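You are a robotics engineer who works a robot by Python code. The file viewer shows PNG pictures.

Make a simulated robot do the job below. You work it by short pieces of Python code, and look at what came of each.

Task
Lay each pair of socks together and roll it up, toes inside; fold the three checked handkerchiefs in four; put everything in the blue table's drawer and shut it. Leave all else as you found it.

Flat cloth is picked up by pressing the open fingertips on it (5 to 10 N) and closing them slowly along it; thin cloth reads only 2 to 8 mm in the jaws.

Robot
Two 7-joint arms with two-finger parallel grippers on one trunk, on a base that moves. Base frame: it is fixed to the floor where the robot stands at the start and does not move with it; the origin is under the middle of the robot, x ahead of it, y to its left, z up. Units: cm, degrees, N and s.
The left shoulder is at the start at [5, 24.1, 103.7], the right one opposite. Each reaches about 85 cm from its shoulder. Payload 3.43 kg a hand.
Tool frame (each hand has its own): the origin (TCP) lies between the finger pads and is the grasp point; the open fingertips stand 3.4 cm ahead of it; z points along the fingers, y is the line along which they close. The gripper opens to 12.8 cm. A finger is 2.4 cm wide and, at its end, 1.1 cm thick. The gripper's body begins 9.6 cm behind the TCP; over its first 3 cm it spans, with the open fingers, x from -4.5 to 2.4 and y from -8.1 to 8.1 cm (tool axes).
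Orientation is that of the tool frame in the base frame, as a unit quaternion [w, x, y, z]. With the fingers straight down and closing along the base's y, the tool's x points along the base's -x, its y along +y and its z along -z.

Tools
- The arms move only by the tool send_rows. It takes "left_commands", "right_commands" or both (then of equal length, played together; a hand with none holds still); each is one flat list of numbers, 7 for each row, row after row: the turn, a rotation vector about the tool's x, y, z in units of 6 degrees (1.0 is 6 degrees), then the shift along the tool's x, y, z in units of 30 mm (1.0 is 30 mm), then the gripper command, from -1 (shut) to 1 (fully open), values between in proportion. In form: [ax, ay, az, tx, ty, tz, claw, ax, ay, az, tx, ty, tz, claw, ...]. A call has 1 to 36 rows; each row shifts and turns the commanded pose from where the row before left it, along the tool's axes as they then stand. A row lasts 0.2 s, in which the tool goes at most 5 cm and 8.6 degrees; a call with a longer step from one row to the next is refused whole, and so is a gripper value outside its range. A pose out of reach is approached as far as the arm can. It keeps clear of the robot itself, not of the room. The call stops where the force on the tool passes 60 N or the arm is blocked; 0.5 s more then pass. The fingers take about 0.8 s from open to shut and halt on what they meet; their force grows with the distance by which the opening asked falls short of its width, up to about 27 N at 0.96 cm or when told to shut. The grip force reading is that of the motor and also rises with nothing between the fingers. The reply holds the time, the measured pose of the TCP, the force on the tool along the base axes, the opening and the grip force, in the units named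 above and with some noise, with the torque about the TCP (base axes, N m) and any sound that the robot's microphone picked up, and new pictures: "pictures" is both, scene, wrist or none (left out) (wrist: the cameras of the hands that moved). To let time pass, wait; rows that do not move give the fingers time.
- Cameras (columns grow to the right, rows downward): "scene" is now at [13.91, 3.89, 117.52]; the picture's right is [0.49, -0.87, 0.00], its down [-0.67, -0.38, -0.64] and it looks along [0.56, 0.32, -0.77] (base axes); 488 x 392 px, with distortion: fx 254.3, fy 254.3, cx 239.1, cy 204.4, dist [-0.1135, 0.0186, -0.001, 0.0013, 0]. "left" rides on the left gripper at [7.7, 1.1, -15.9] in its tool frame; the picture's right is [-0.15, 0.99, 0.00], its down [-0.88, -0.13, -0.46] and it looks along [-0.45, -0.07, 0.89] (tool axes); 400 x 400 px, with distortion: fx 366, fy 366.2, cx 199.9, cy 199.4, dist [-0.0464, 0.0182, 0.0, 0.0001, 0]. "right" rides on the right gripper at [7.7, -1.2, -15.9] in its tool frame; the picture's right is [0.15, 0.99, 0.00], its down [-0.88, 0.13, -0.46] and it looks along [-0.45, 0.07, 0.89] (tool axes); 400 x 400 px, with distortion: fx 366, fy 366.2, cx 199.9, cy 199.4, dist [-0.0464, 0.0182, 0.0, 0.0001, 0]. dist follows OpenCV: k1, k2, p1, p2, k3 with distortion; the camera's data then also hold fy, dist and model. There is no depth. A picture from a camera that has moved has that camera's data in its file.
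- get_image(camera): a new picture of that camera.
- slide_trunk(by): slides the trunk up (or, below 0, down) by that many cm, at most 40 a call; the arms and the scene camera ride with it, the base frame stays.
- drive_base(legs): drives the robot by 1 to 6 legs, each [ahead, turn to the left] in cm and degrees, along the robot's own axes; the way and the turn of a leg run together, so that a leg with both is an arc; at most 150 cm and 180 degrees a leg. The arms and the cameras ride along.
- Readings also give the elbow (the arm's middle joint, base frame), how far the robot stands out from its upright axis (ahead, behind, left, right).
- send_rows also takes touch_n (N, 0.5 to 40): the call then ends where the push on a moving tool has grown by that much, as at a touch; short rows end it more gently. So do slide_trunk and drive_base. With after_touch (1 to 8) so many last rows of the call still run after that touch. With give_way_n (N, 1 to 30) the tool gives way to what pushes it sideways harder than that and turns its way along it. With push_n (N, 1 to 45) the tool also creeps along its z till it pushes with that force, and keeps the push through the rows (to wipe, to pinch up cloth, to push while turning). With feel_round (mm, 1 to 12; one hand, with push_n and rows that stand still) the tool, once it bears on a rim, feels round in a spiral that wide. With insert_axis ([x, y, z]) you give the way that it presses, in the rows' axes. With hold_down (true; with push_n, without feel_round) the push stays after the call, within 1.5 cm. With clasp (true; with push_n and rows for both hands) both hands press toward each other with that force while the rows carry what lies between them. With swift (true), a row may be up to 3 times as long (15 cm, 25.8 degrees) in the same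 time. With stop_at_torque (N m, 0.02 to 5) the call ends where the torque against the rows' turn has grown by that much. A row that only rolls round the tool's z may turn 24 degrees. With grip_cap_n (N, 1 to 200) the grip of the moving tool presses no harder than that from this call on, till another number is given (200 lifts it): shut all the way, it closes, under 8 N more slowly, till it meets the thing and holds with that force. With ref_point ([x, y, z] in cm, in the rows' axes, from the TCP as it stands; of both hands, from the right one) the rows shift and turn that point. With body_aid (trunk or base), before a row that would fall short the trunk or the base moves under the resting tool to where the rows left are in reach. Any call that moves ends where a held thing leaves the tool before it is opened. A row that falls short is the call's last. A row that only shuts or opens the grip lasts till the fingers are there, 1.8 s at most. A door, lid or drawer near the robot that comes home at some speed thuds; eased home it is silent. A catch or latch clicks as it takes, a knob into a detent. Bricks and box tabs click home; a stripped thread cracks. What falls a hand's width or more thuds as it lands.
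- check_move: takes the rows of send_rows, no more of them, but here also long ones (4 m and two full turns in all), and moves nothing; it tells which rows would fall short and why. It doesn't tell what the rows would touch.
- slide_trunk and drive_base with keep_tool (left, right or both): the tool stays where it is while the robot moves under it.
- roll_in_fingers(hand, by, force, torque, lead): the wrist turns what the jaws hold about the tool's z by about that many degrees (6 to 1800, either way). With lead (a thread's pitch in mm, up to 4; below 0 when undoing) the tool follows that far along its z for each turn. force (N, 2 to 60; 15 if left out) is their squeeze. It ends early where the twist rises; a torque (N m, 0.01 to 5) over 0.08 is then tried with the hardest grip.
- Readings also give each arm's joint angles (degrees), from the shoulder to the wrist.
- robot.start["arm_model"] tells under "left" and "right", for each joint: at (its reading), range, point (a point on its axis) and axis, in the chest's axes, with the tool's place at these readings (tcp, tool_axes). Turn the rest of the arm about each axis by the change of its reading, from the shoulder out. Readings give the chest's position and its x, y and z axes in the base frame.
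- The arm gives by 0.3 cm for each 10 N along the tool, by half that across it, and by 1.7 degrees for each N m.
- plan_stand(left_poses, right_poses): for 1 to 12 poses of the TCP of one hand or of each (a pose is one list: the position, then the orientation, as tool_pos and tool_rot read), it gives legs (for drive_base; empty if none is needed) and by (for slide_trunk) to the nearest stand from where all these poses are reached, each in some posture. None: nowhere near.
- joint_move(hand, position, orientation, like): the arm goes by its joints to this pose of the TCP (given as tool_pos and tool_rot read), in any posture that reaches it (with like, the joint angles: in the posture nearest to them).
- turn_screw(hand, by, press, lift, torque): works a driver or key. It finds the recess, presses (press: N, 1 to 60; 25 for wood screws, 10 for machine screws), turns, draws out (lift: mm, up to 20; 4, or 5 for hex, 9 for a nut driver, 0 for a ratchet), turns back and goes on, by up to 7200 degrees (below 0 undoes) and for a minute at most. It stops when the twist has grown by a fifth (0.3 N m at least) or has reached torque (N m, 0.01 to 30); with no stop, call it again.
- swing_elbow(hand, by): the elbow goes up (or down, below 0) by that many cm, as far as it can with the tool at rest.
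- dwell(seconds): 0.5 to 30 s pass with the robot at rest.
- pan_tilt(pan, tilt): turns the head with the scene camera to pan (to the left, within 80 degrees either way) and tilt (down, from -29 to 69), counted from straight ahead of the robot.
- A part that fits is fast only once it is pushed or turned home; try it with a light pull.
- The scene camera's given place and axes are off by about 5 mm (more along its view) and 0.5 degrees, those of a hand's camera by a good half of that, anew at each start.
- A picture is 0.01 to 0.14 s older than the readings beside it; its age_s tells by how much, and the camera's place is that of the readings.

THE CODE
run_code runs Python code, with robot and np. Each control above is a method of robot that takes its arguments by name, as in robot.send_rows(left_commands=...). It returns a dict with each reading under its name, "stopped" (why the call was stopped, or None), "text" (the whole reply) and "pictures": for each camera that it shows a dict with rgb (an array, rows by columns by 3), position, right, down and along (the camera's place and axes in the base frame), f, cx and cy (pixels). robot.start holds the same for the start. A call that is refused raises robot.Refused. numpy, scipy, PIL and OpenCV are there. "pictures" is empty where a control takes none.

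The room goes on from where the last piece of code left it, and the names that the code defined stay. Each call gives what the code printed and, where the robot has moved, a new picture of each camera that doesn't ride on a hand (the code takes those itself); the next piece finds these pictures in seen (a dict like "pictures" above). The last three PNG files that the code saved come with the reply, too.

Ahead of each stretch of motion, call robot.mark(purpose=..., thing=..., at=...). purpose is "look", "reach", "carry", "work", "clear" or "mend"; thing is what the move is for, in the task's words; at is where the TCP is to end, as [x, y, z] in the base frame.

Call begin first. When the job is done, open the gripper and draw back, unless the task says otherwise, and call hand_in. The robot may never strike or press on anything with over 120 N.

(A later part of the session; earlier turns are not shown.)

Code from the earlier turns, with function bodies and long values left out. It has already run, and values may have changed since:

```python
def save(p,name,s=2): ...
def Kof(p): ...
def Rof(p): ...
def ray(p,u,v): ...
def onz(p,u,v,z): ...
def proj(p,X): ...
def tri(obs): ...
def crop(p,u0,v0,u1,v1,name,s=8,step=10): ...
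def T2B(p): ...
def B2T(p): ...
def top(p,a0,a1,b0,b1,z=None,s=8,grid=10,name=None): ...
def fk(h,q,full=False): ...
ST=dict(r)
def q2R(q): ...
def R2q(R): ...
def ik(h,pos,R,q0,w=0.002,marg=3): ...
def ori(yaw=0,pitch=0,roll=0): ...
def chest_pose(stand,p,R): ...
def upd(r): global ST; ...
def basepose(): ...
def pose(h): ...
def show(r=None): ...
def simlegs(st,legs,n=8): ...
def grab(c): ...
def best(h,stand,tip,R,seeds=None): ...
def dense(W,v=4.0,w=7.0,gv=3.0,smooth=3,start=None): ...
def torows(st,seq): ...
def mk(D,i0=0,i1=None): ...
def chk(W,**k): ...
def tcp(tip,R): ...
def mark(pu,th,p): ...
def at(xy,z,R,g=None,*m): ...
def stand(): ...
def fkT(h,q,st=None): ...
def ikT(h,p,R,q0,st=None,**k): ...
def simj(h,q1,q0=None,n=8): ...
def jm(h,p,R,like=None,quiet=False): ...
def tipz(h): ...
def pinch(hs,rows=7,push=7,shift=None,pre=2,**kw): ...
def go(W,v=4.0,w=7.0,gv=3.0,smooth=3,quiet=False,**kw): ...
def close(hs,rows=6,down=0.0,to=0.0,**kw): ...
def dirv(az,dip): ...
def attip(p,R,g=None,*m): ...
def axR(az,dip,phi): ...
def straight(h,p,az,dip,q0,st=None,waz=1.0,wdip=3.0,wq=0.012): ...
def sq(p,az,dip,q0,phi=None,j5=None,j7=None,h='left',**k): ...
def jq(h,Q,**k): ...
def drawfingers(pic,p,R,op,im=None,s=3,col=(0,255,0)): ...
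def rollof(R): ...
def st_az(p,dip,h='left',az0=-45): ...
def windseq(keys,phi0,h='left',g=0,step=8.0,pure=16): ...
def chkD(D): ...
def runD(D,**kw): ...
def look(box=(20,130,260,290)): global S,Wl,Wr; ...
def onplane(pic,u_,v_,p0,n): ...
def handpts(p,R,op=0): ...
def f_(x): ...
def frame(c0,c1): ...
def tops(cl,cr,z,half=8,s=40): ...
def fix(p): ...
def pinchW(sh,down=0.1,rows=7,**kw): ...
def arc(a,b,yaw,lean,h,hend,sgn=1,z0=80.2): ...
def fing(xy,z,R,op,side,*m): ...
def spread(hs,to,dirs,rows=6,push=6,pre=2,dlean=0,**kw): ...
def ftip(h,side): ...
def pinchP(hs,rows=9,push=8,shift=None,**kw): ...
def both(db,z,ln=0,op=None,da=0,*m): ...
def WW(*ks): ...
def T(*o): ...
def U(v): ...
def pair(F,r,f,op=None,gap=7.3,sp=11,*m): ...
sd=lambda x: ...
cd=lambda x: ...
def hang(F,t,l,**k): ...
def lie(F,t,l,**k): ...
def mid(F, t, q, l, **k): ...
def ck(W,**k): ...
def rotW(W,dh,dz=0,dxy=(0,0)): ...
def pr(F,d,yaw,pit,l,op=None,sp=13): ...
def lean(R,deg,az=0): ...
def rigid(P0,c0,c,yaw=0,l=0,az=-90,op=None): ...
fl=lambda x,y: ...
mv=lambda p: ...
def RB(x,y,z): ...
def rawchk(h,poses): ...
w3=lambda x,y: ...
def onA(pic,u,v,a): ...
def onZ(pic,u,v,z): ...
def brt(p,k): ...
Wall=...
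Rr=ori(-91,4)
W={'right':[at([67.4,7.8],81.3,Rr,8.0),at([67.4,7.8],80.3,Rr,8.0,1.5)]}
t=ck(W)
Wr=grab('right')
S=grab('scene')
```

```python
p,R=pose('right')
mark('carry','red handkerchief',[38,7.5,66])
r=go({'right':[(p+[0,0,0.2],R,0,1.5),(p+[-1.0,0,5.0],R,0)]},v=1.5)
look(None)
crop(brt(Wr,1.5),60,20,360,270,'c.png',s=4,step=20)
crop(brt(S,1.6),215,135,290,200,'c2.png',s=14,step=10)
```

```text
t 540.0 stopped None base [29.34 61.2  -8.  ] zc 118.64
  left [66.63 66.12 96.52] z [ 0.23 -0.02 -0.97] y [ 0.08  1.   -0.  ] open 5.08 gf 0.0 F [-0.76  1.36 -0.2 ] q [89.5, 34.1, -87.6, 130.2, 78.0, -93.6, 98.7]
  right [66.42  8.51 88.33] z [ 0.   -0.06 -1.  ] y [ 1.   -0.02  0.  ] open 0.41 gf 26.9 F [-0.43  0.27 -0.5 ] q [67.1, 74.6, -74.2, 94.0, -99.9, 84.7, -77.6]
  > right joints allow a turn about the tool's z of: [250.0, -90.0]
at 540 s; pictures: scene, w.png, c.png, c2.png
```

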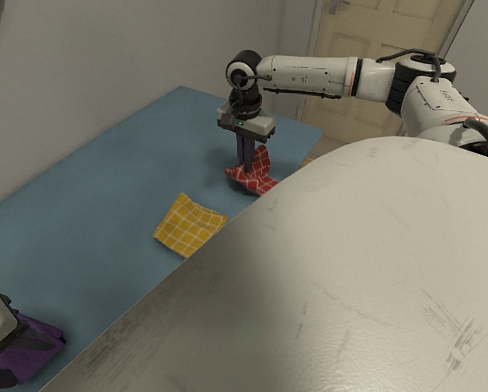

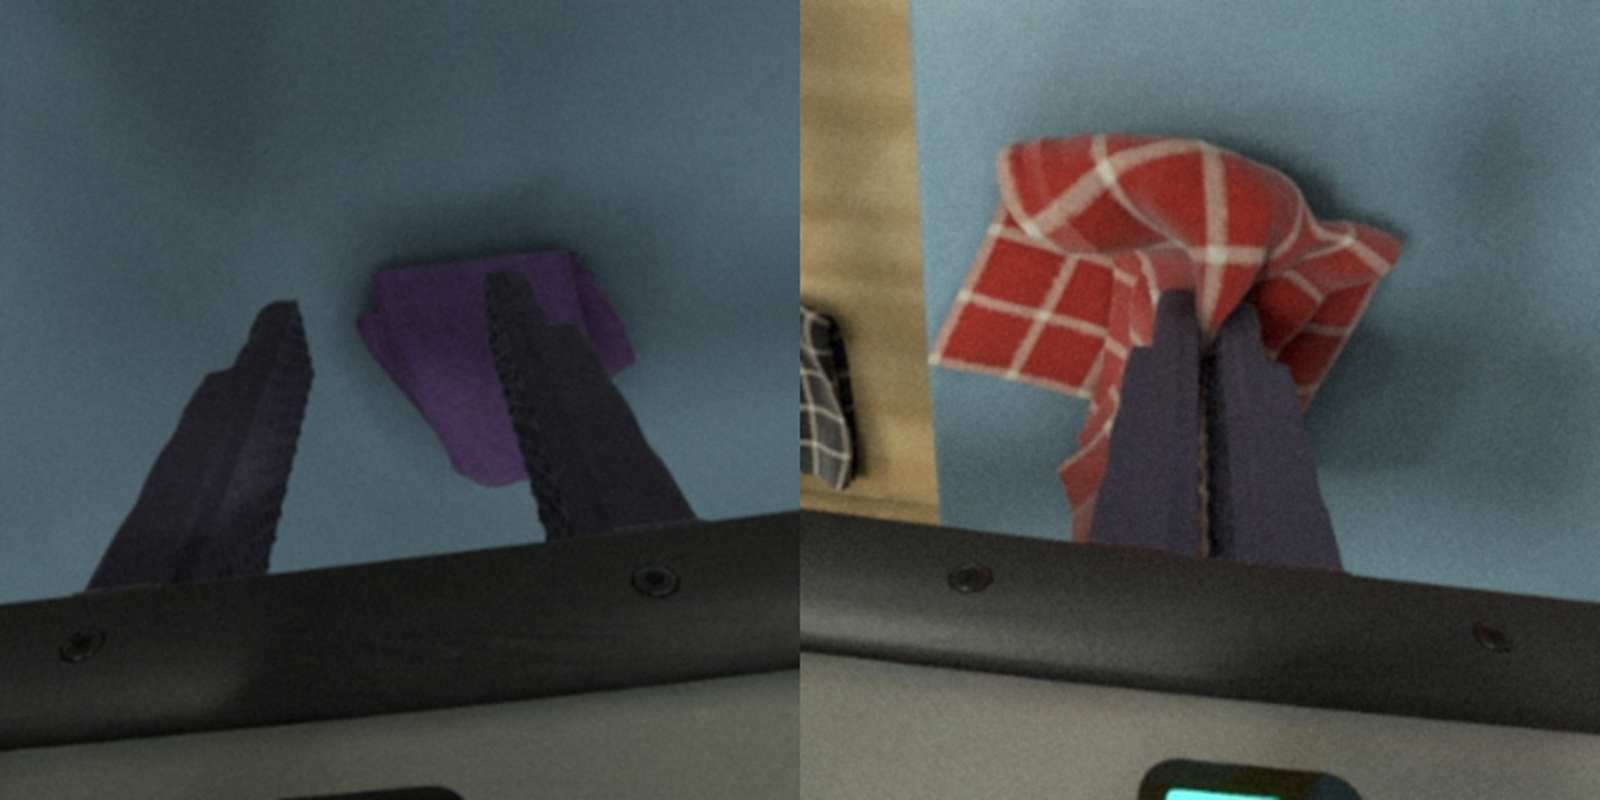

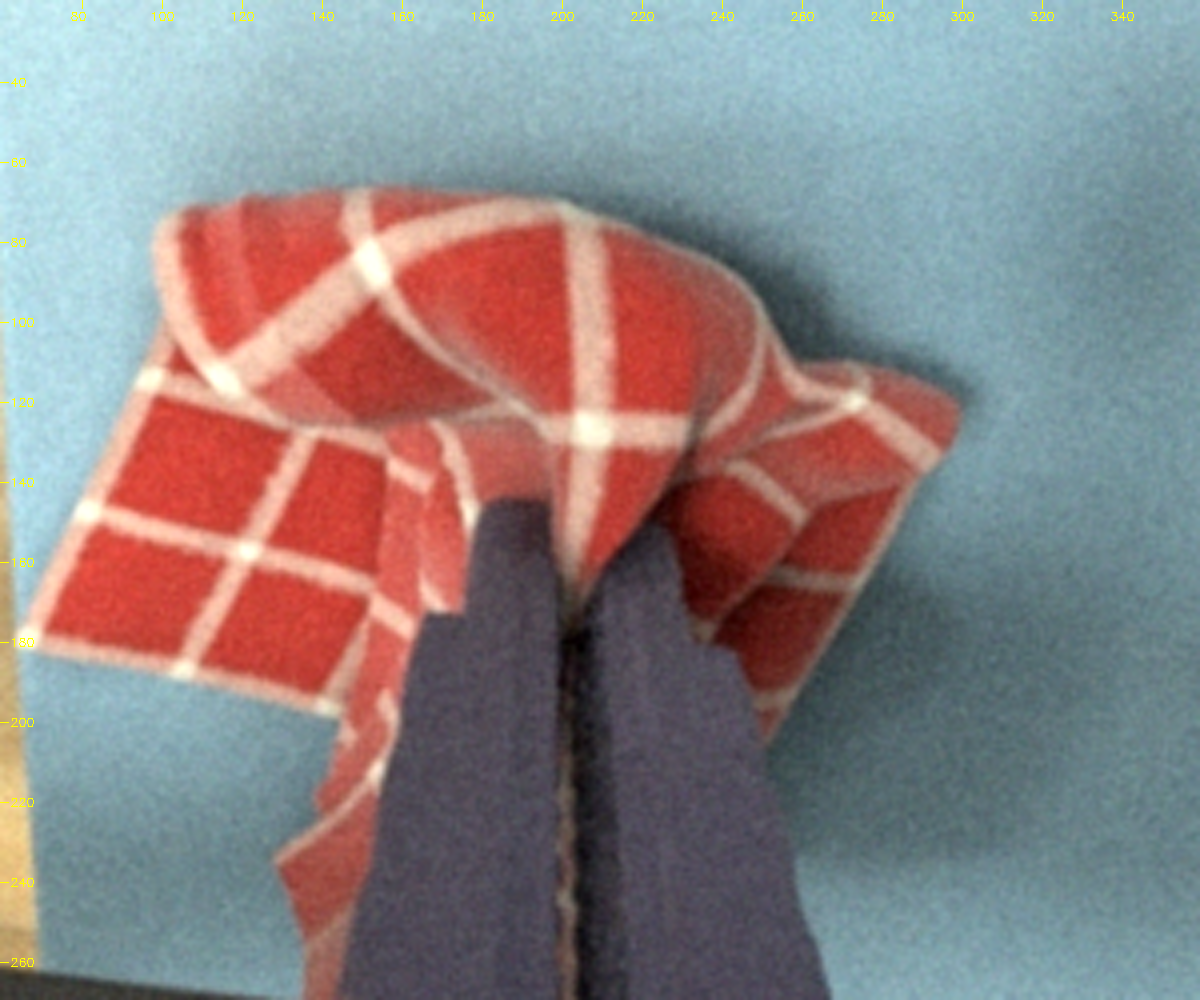

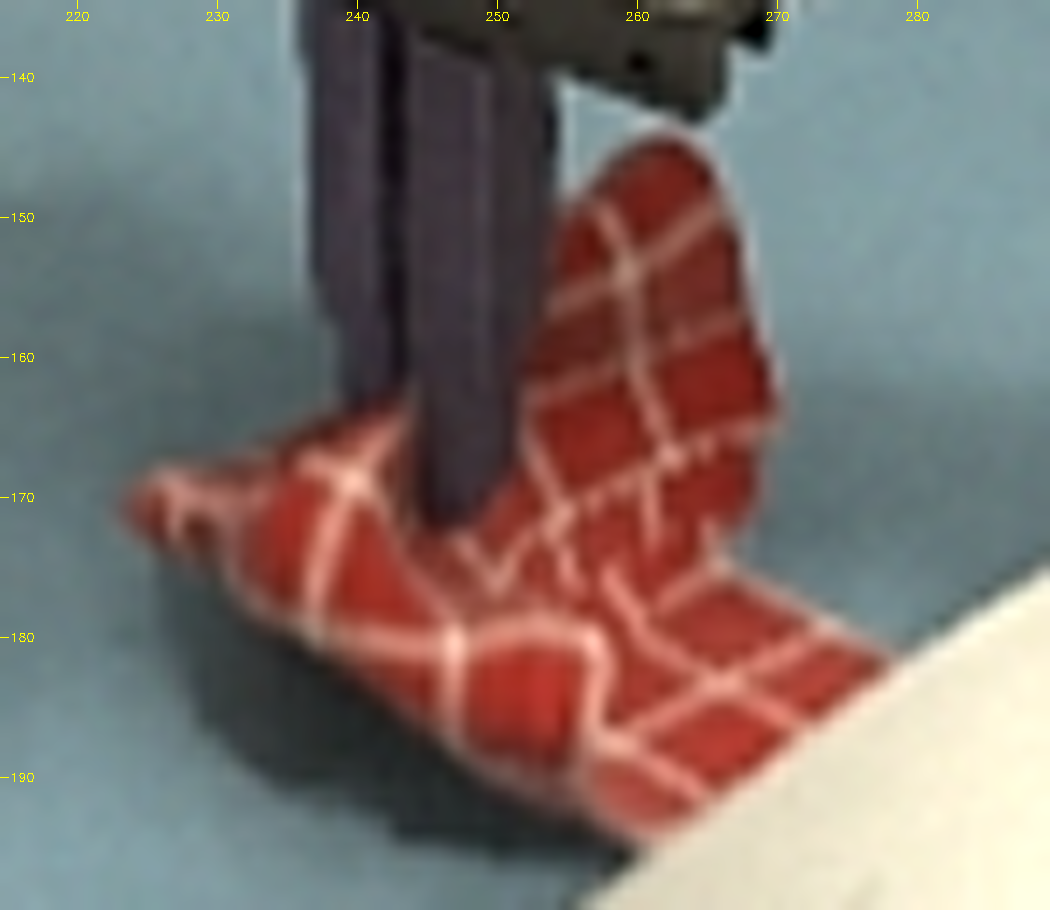

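```python
p,R=pose('right')
r=go({'right':[(p+[-2.5,-0.5,9.0],R,0)]},v=2.2)
look(None)
crop(brt(Wr,1.5),40,20,360,270,'c.png',s=4,step=20)
crop(brt(S,1.6),220,105,305,200,'c2.png',s=11,step=10)
```

```text
t 541.6 stopped None base [29.34 61.2  -8.  ] zc 118.64
  left [66.63 66.12 96.51] z [ 0.23 -0.02 -0.97] y [ 0.08  1.   -0.  ] open 5.08 gf 0.1 F [-0.76  1.36 -0.1 ] q [89.5, 34.1, -87.6, 130.2, 78.0, -93.6, 98.7]
  right [63.94  8.05 97.31] z [ 0.   -0.06 -1.  ] y [ 1.   -0.02  0.  ] open 0.41 gf 27.0 F [ 0.6   2.13 -1.8 ] q [74.1, 79.9, -67.9, 99.6, -95.2, 97.4, -78.3]
  > right joints allow a turn about the tool's z of: [250.0, -90.0]
at 542 s; pictures: scene, w.png, c.png, c2.png
```

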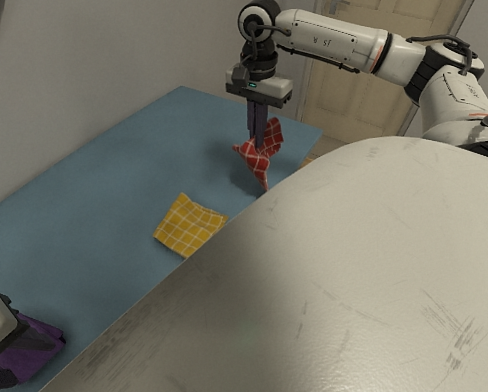

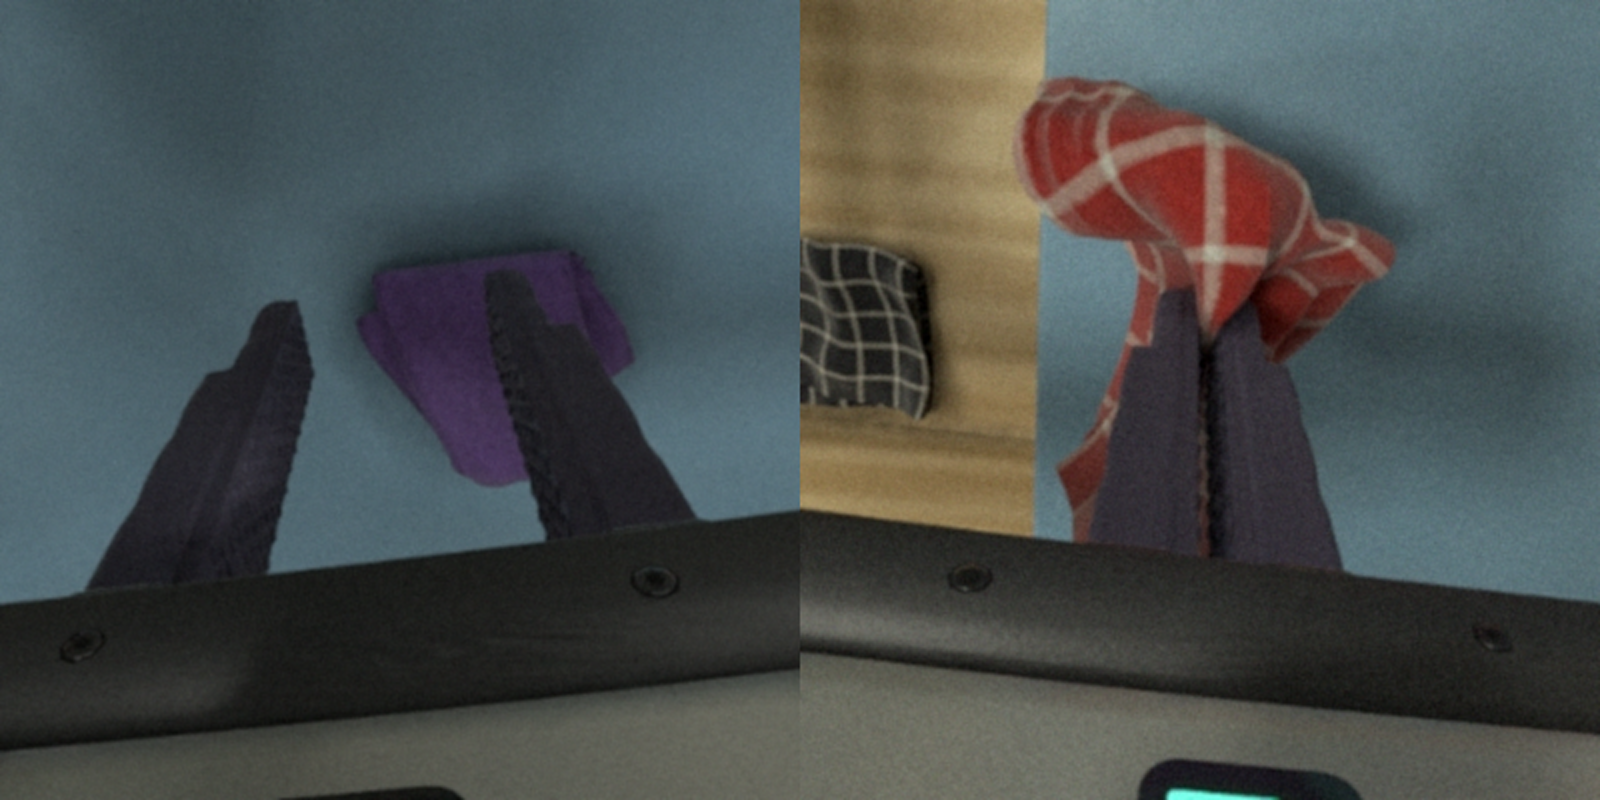

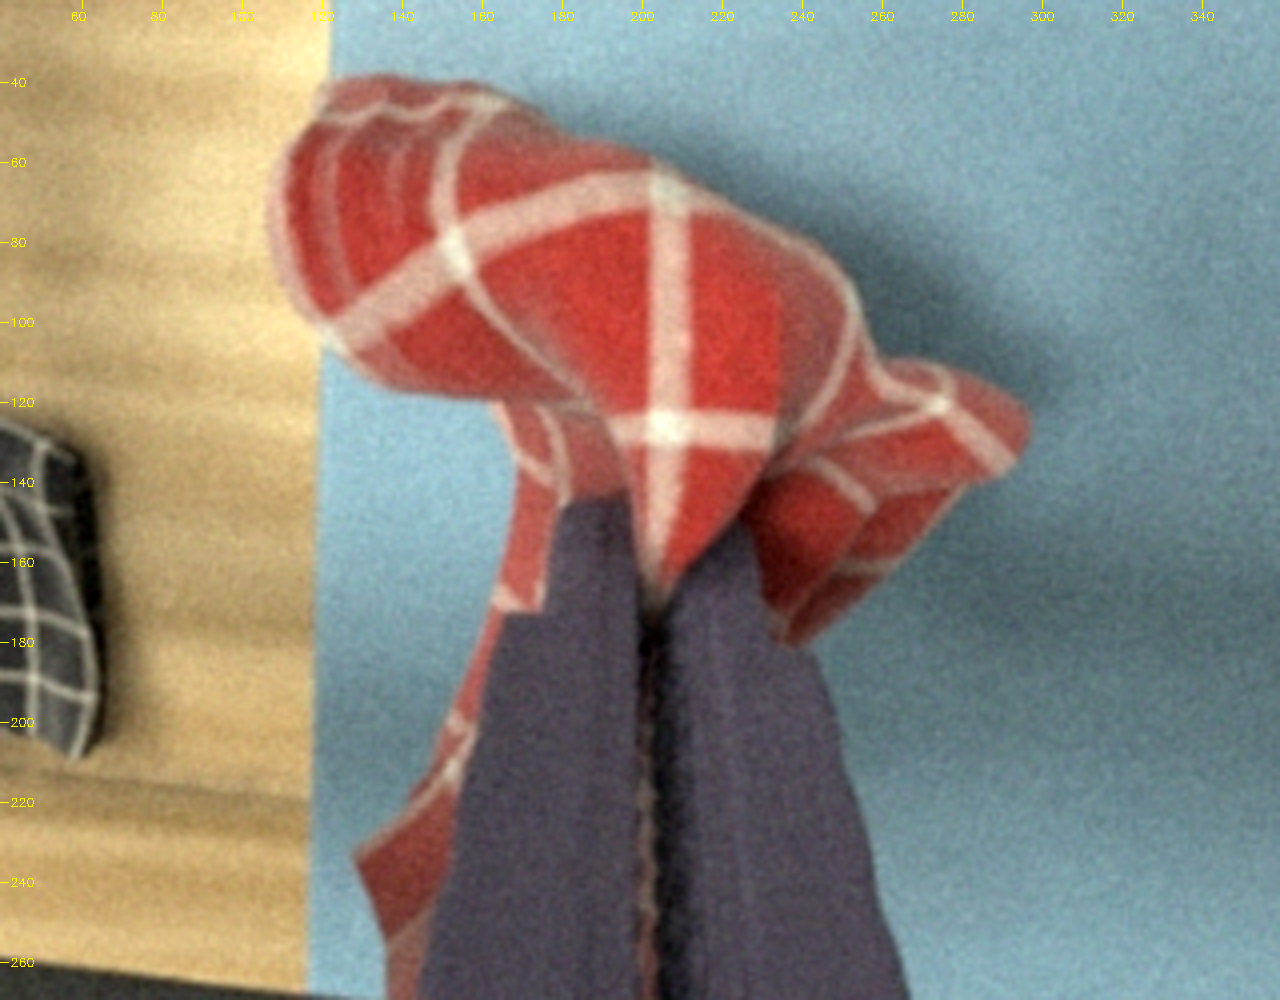

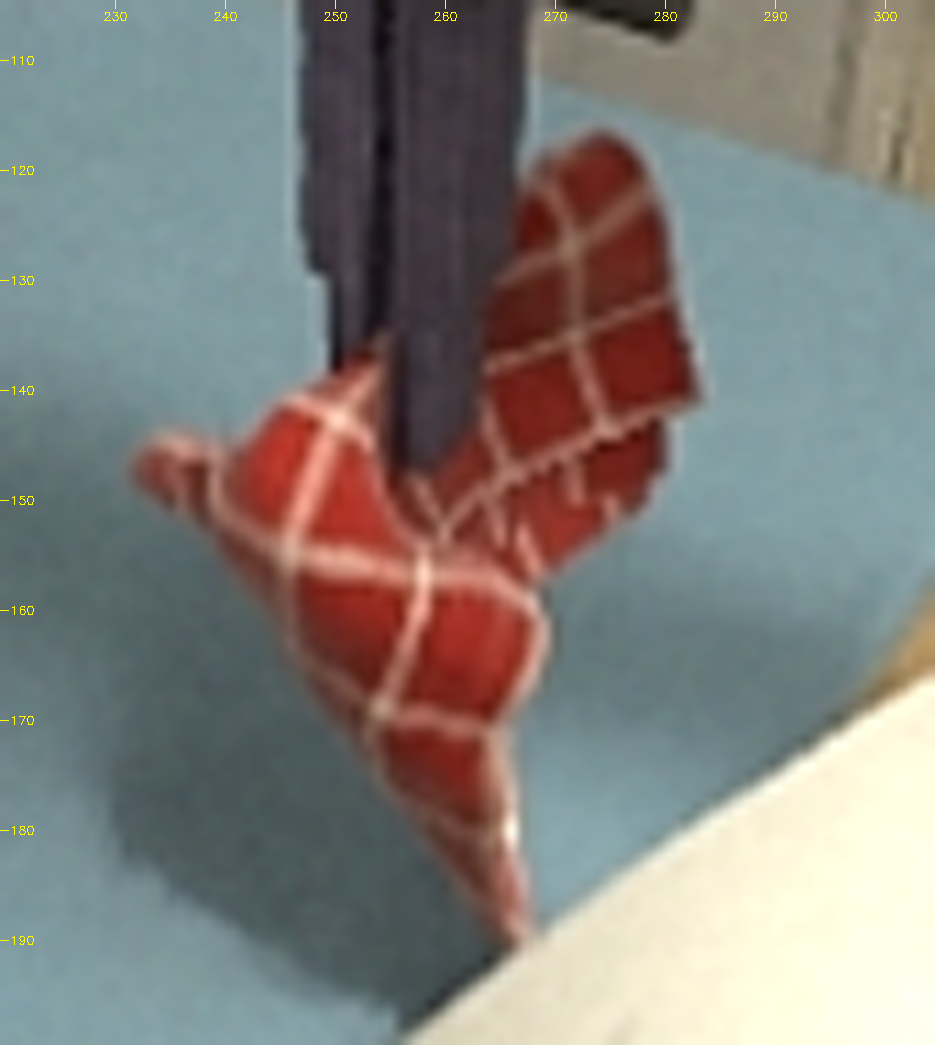

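```python
Sf=fix(S)
for z in (80.1,81,82,83): print(z,onZ(Sf,267.5,191,z))
print(T((Sf,268.5,160),(Wr,109,75)),T((Sf,232,147),(Wr,296,127)))
Rr=ori(-90,4)
W={'right':[at([50,4],94,Rr,0),at([41,1],89,Rr,0),at([36,-0.3],81,Rr,0),at([35.2,-0.5],76.5,Rr,0,2),at([35.9,1.2],74,Rr,0,2),at([38,6],69,Rr,0,4.5)]}
t=ck(W,v=3.2); print(t)
print(ck({'right':W['right']+[at([39.8,9.7],63.5,Rr,0),at([39.8,9.7],62,Rr,0)]}))
```

```text
80.1 [59.64  8.82 80.1 ]
81 [59.32  9.59 81.  ]
82 [58.96 10.45 82.  ]
83 [58.6  11.31 83.  ]
(array([58.8, 12.4, 94.2]), [0.01, 0.01]) (array([69.6, 10.4, 92.1]), [0.37, 0.37])
22: every row is in reach
22: every row is in reach
at 542 s; pictures: scene
```

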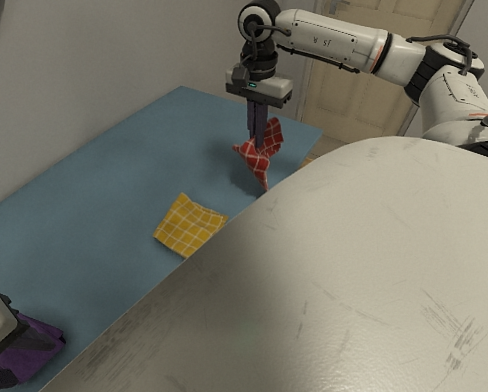

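```python
W={'right':[at([52,4],94,Rr,0),at([42,0],90,Rr,0),at([37,-1.5],82,Rr,0),at([36.5,-1.6],76,Rr,0,2.5),at([36.9,0.2],73.8,Rr,0,2),at([38.4,6],69,Rr,0,4.5)]}
t=ck(W,v=3.2); print(t)
if 'every' in t:
    mark('carry','red handkerchief',at([39.7,9.7],62.3,Rr)[0])
    r=go(W,v=3.2); look(None)
    crop(brt(Wr,1.7),20,0,380,290,'c.png',s=3,step=20)
```

```text
22: every row is in reach
t 547.1 stopped None base [29.34 61.2  -8.  ] zc 118.65
  left [66.62 66.13 96.5 ] z [ 0.23 -0.02 -0.97] y [ 0.08  1.   -0.  ] open 5.08 gf 0.1 F [-0.12  0.8   0.  ] q [89.4, 34.1, -87.6, 130.2, 77.9, -93.6, 98.7]
  right [38.42  5.78 72.43] z [-0.   -0.07 -1.  ] y [ 1.  0. -0.] open 0.41 gf 26.4 F [0.43 1.12 0.5 ] q [71.9, 106.4, -126.3, 111.6, -116.4, 39.4, -79.8]
  > right joints allow a turn about the tool's z of: [280.0, -100.0]
at 547 s; pictures: scene, w.png, c.png
```

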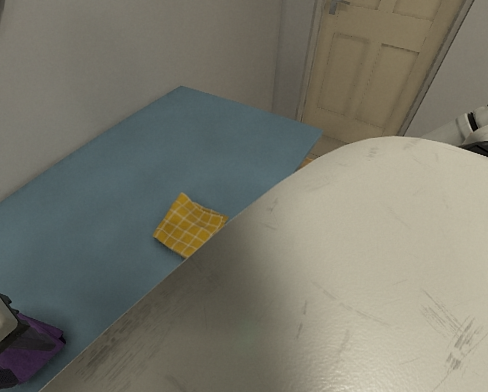

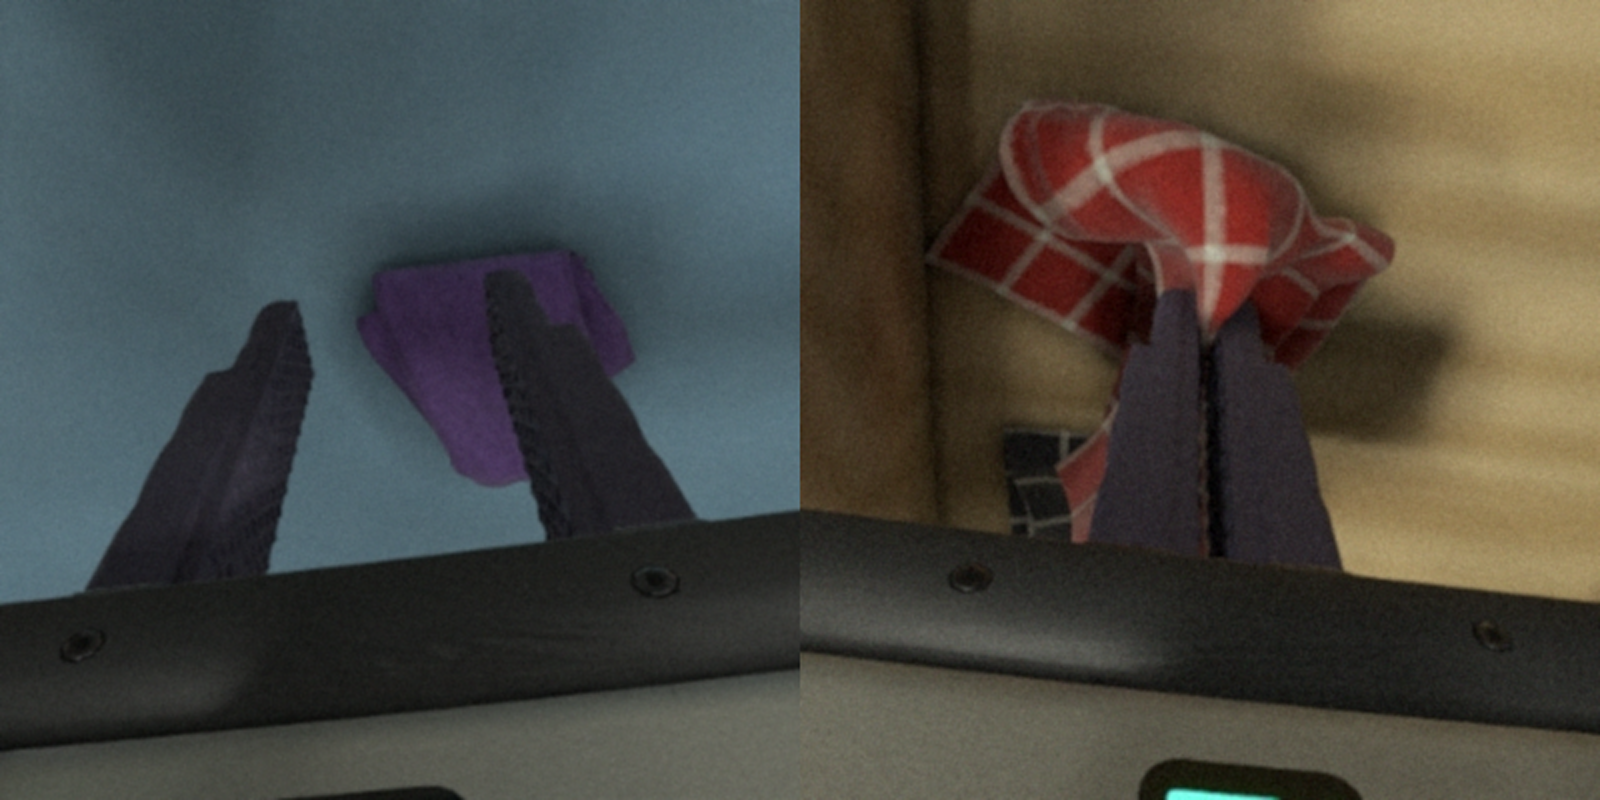

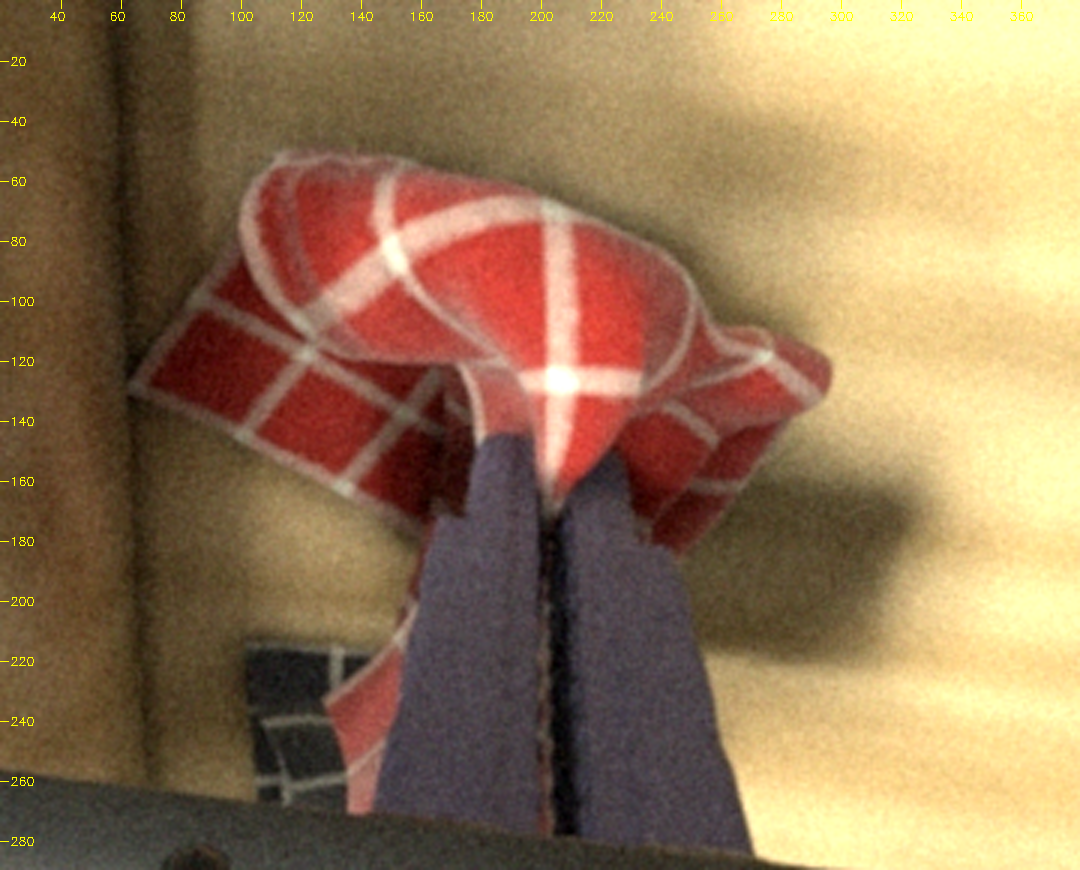

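```python
W={'right':[at([39.5,7.3],66.3,Rr,0),at([40,7.9],64.0,Rr,0)]}
r=go(W,v=1.0); look(None)
crop(brt(Wr,1.7),20,0,380,290,'c.png',s=3,step=20)
```

```text
t 549.2 stopped None base [29.34 61.2  -8.  ] zc 118.71
  left [66.62 66.13 96.51] z [ 0.23 -0.02 -0.97] y [ 0.08  1.   -0.  ] open 5.08 gf 0.0 F [-0.46  1.03  0.  ] q [89.4, 34.1, -87.7, 130.2, 77.8, -93.6, 98.7]
  right [40.    7.63 67.42] z [-0.   -0.07 -1.  ] y [ 1.  0. -0.] open 0.41 gf 27.3 F [-0.13  1.34  1.9 ] q [63.3, 92.9, -127.8, 106.1, -125.2, 30.9, -62.3]
  > right joints allow a turn about the tool's z of: [230.0, -110.0]
at 549 s; pictures: scene, w.png, c.png
```

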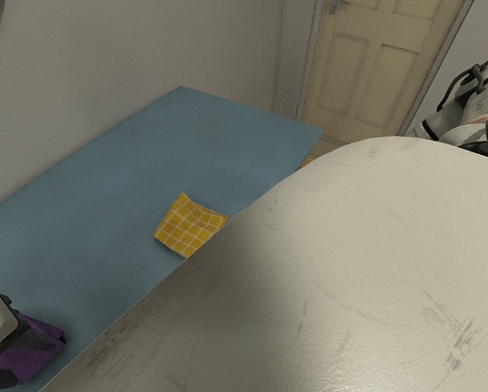

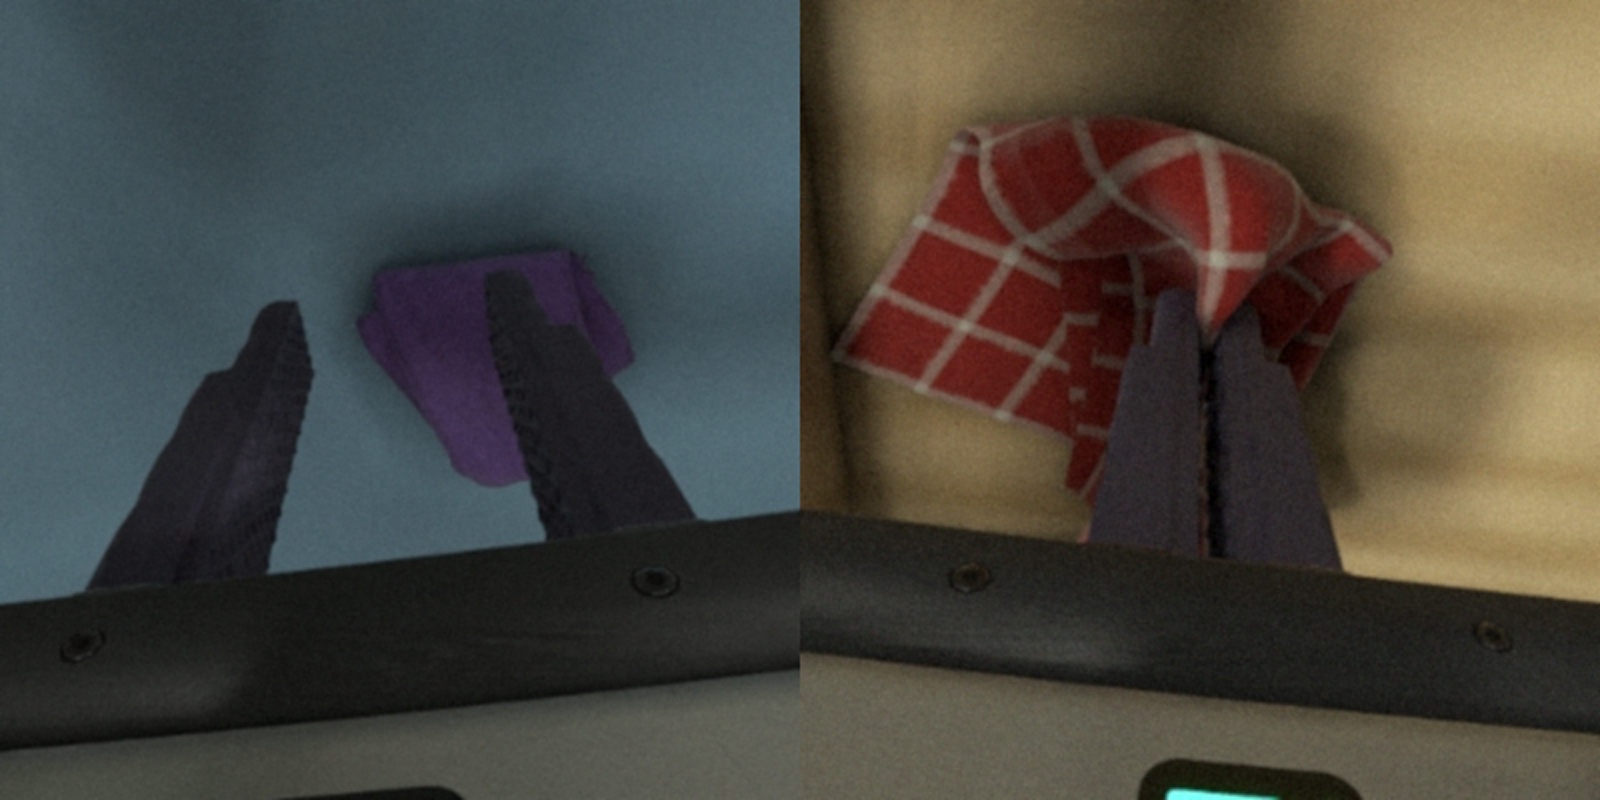

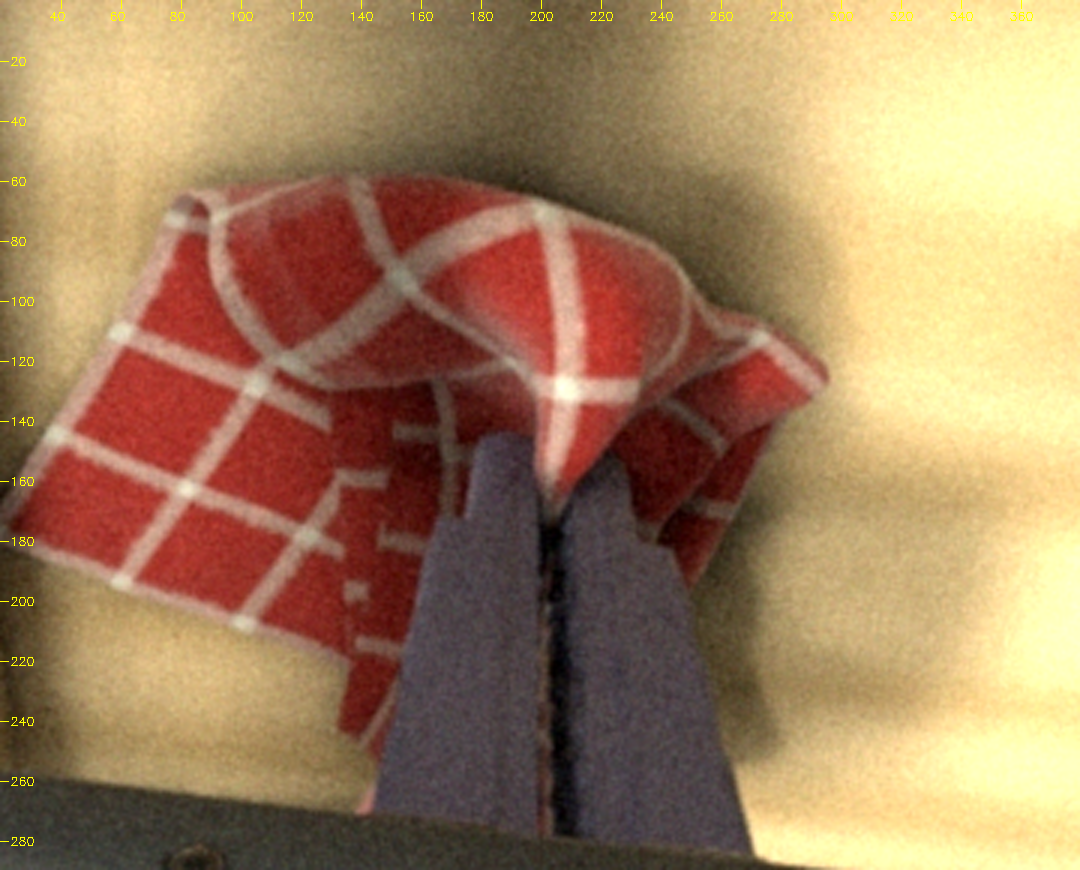

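```python
top(brt(Wr,1.7),26,50,-5,19,z=62.3,s=40,grid=2,name='t.png')
print(onZ(Wr,19,177,62.2),onZ(Wr,80,72,62.4),onZ(Wr,134,221,62.2),onZ(Wr,295,126,63.5),onZ(Wr,250,193,62.8))
print(ftip('right',1),ftip('right',-1))
```

```text
[28.67  4.   62.2 ] [32.78 11.23 62.4 ] [36.22  1.73 62.2 ] [44.77 10.36 63.5 ] [43.41  5.43 62.8 ]
[40.61  7.39 64.03] [39.4   7.39 64.03]
at 549 s; pictures: t.png
```

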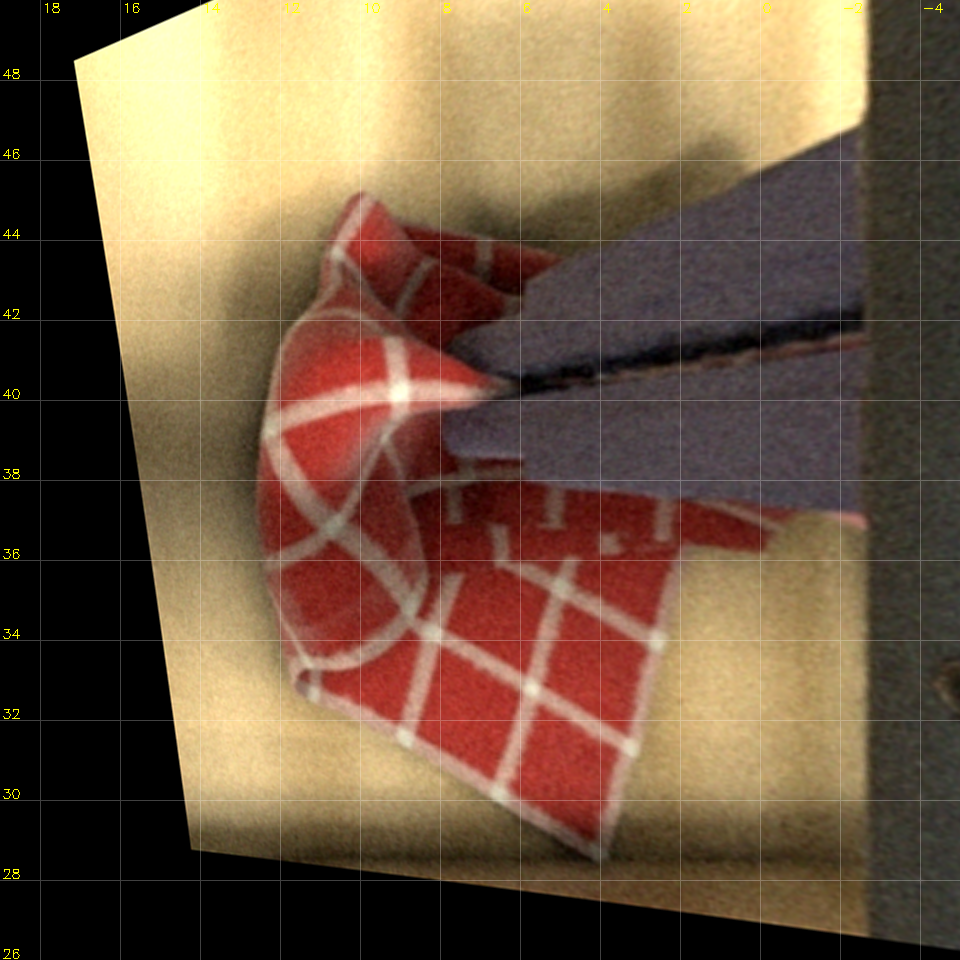

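```python
Rr2=ori(-97,4)
W={'right':[at([39.0,9.0],65.6,ori(-93,4),0),at([37.1,10.6],65.4,Rr2,0),at([37.1,10.6],63.6,Rr2,0)]}
t=ck(W,v=1.0); print(t)
hp=handpts(*at([37.1,10.6],62.3,Rr2)[:2],8); print(hp[:4])
if 'every' in t:
    r=go(W,v=1.0); look(None)
    crop(brt(Wr,1.7),20,0,380,290,'c.png',s=3,step=20)
    top(brt(Wr,1.7),26,50,-5,19,z=62.3,s=40,grid=2,name='t.png')
```

```text
9: every row is in reach
[[29.52  9.57 75.47]
 [44.21  7.76 75.47]
 [30.1  14.32 75.13]
 [44.79 12.51 75.13]]
t 551.2 stopped None base [29.34 61.2  -8.  ] zc 118.71
  left [66.63 66.12 96.51] z [ 0.23 -0.02 -0.97] y [ 0.08  1.   -0.  ] open 5.08 gf 0.1 F [-0.5   0.94  0.  ] q [89.4, 34.1, -87.7, 130.2, 77.8, -93.6, 98.8]
  right [37.1  10.42 67.03] z [-0.01 -0.07 -1.  ] y [ 0.99 -0.12  0.  ] open 0.41 gf 26.6 F [-0.13  2.73  1.  ] q [61.9, 93.6, -131.9, 111.3, -138.7, 30.6, -42.0]
  > right joints allow a turn about the tool's z of: [210.0, -130.0]
at 551 s; pictures: scene, w.png, c.png, t.png
```

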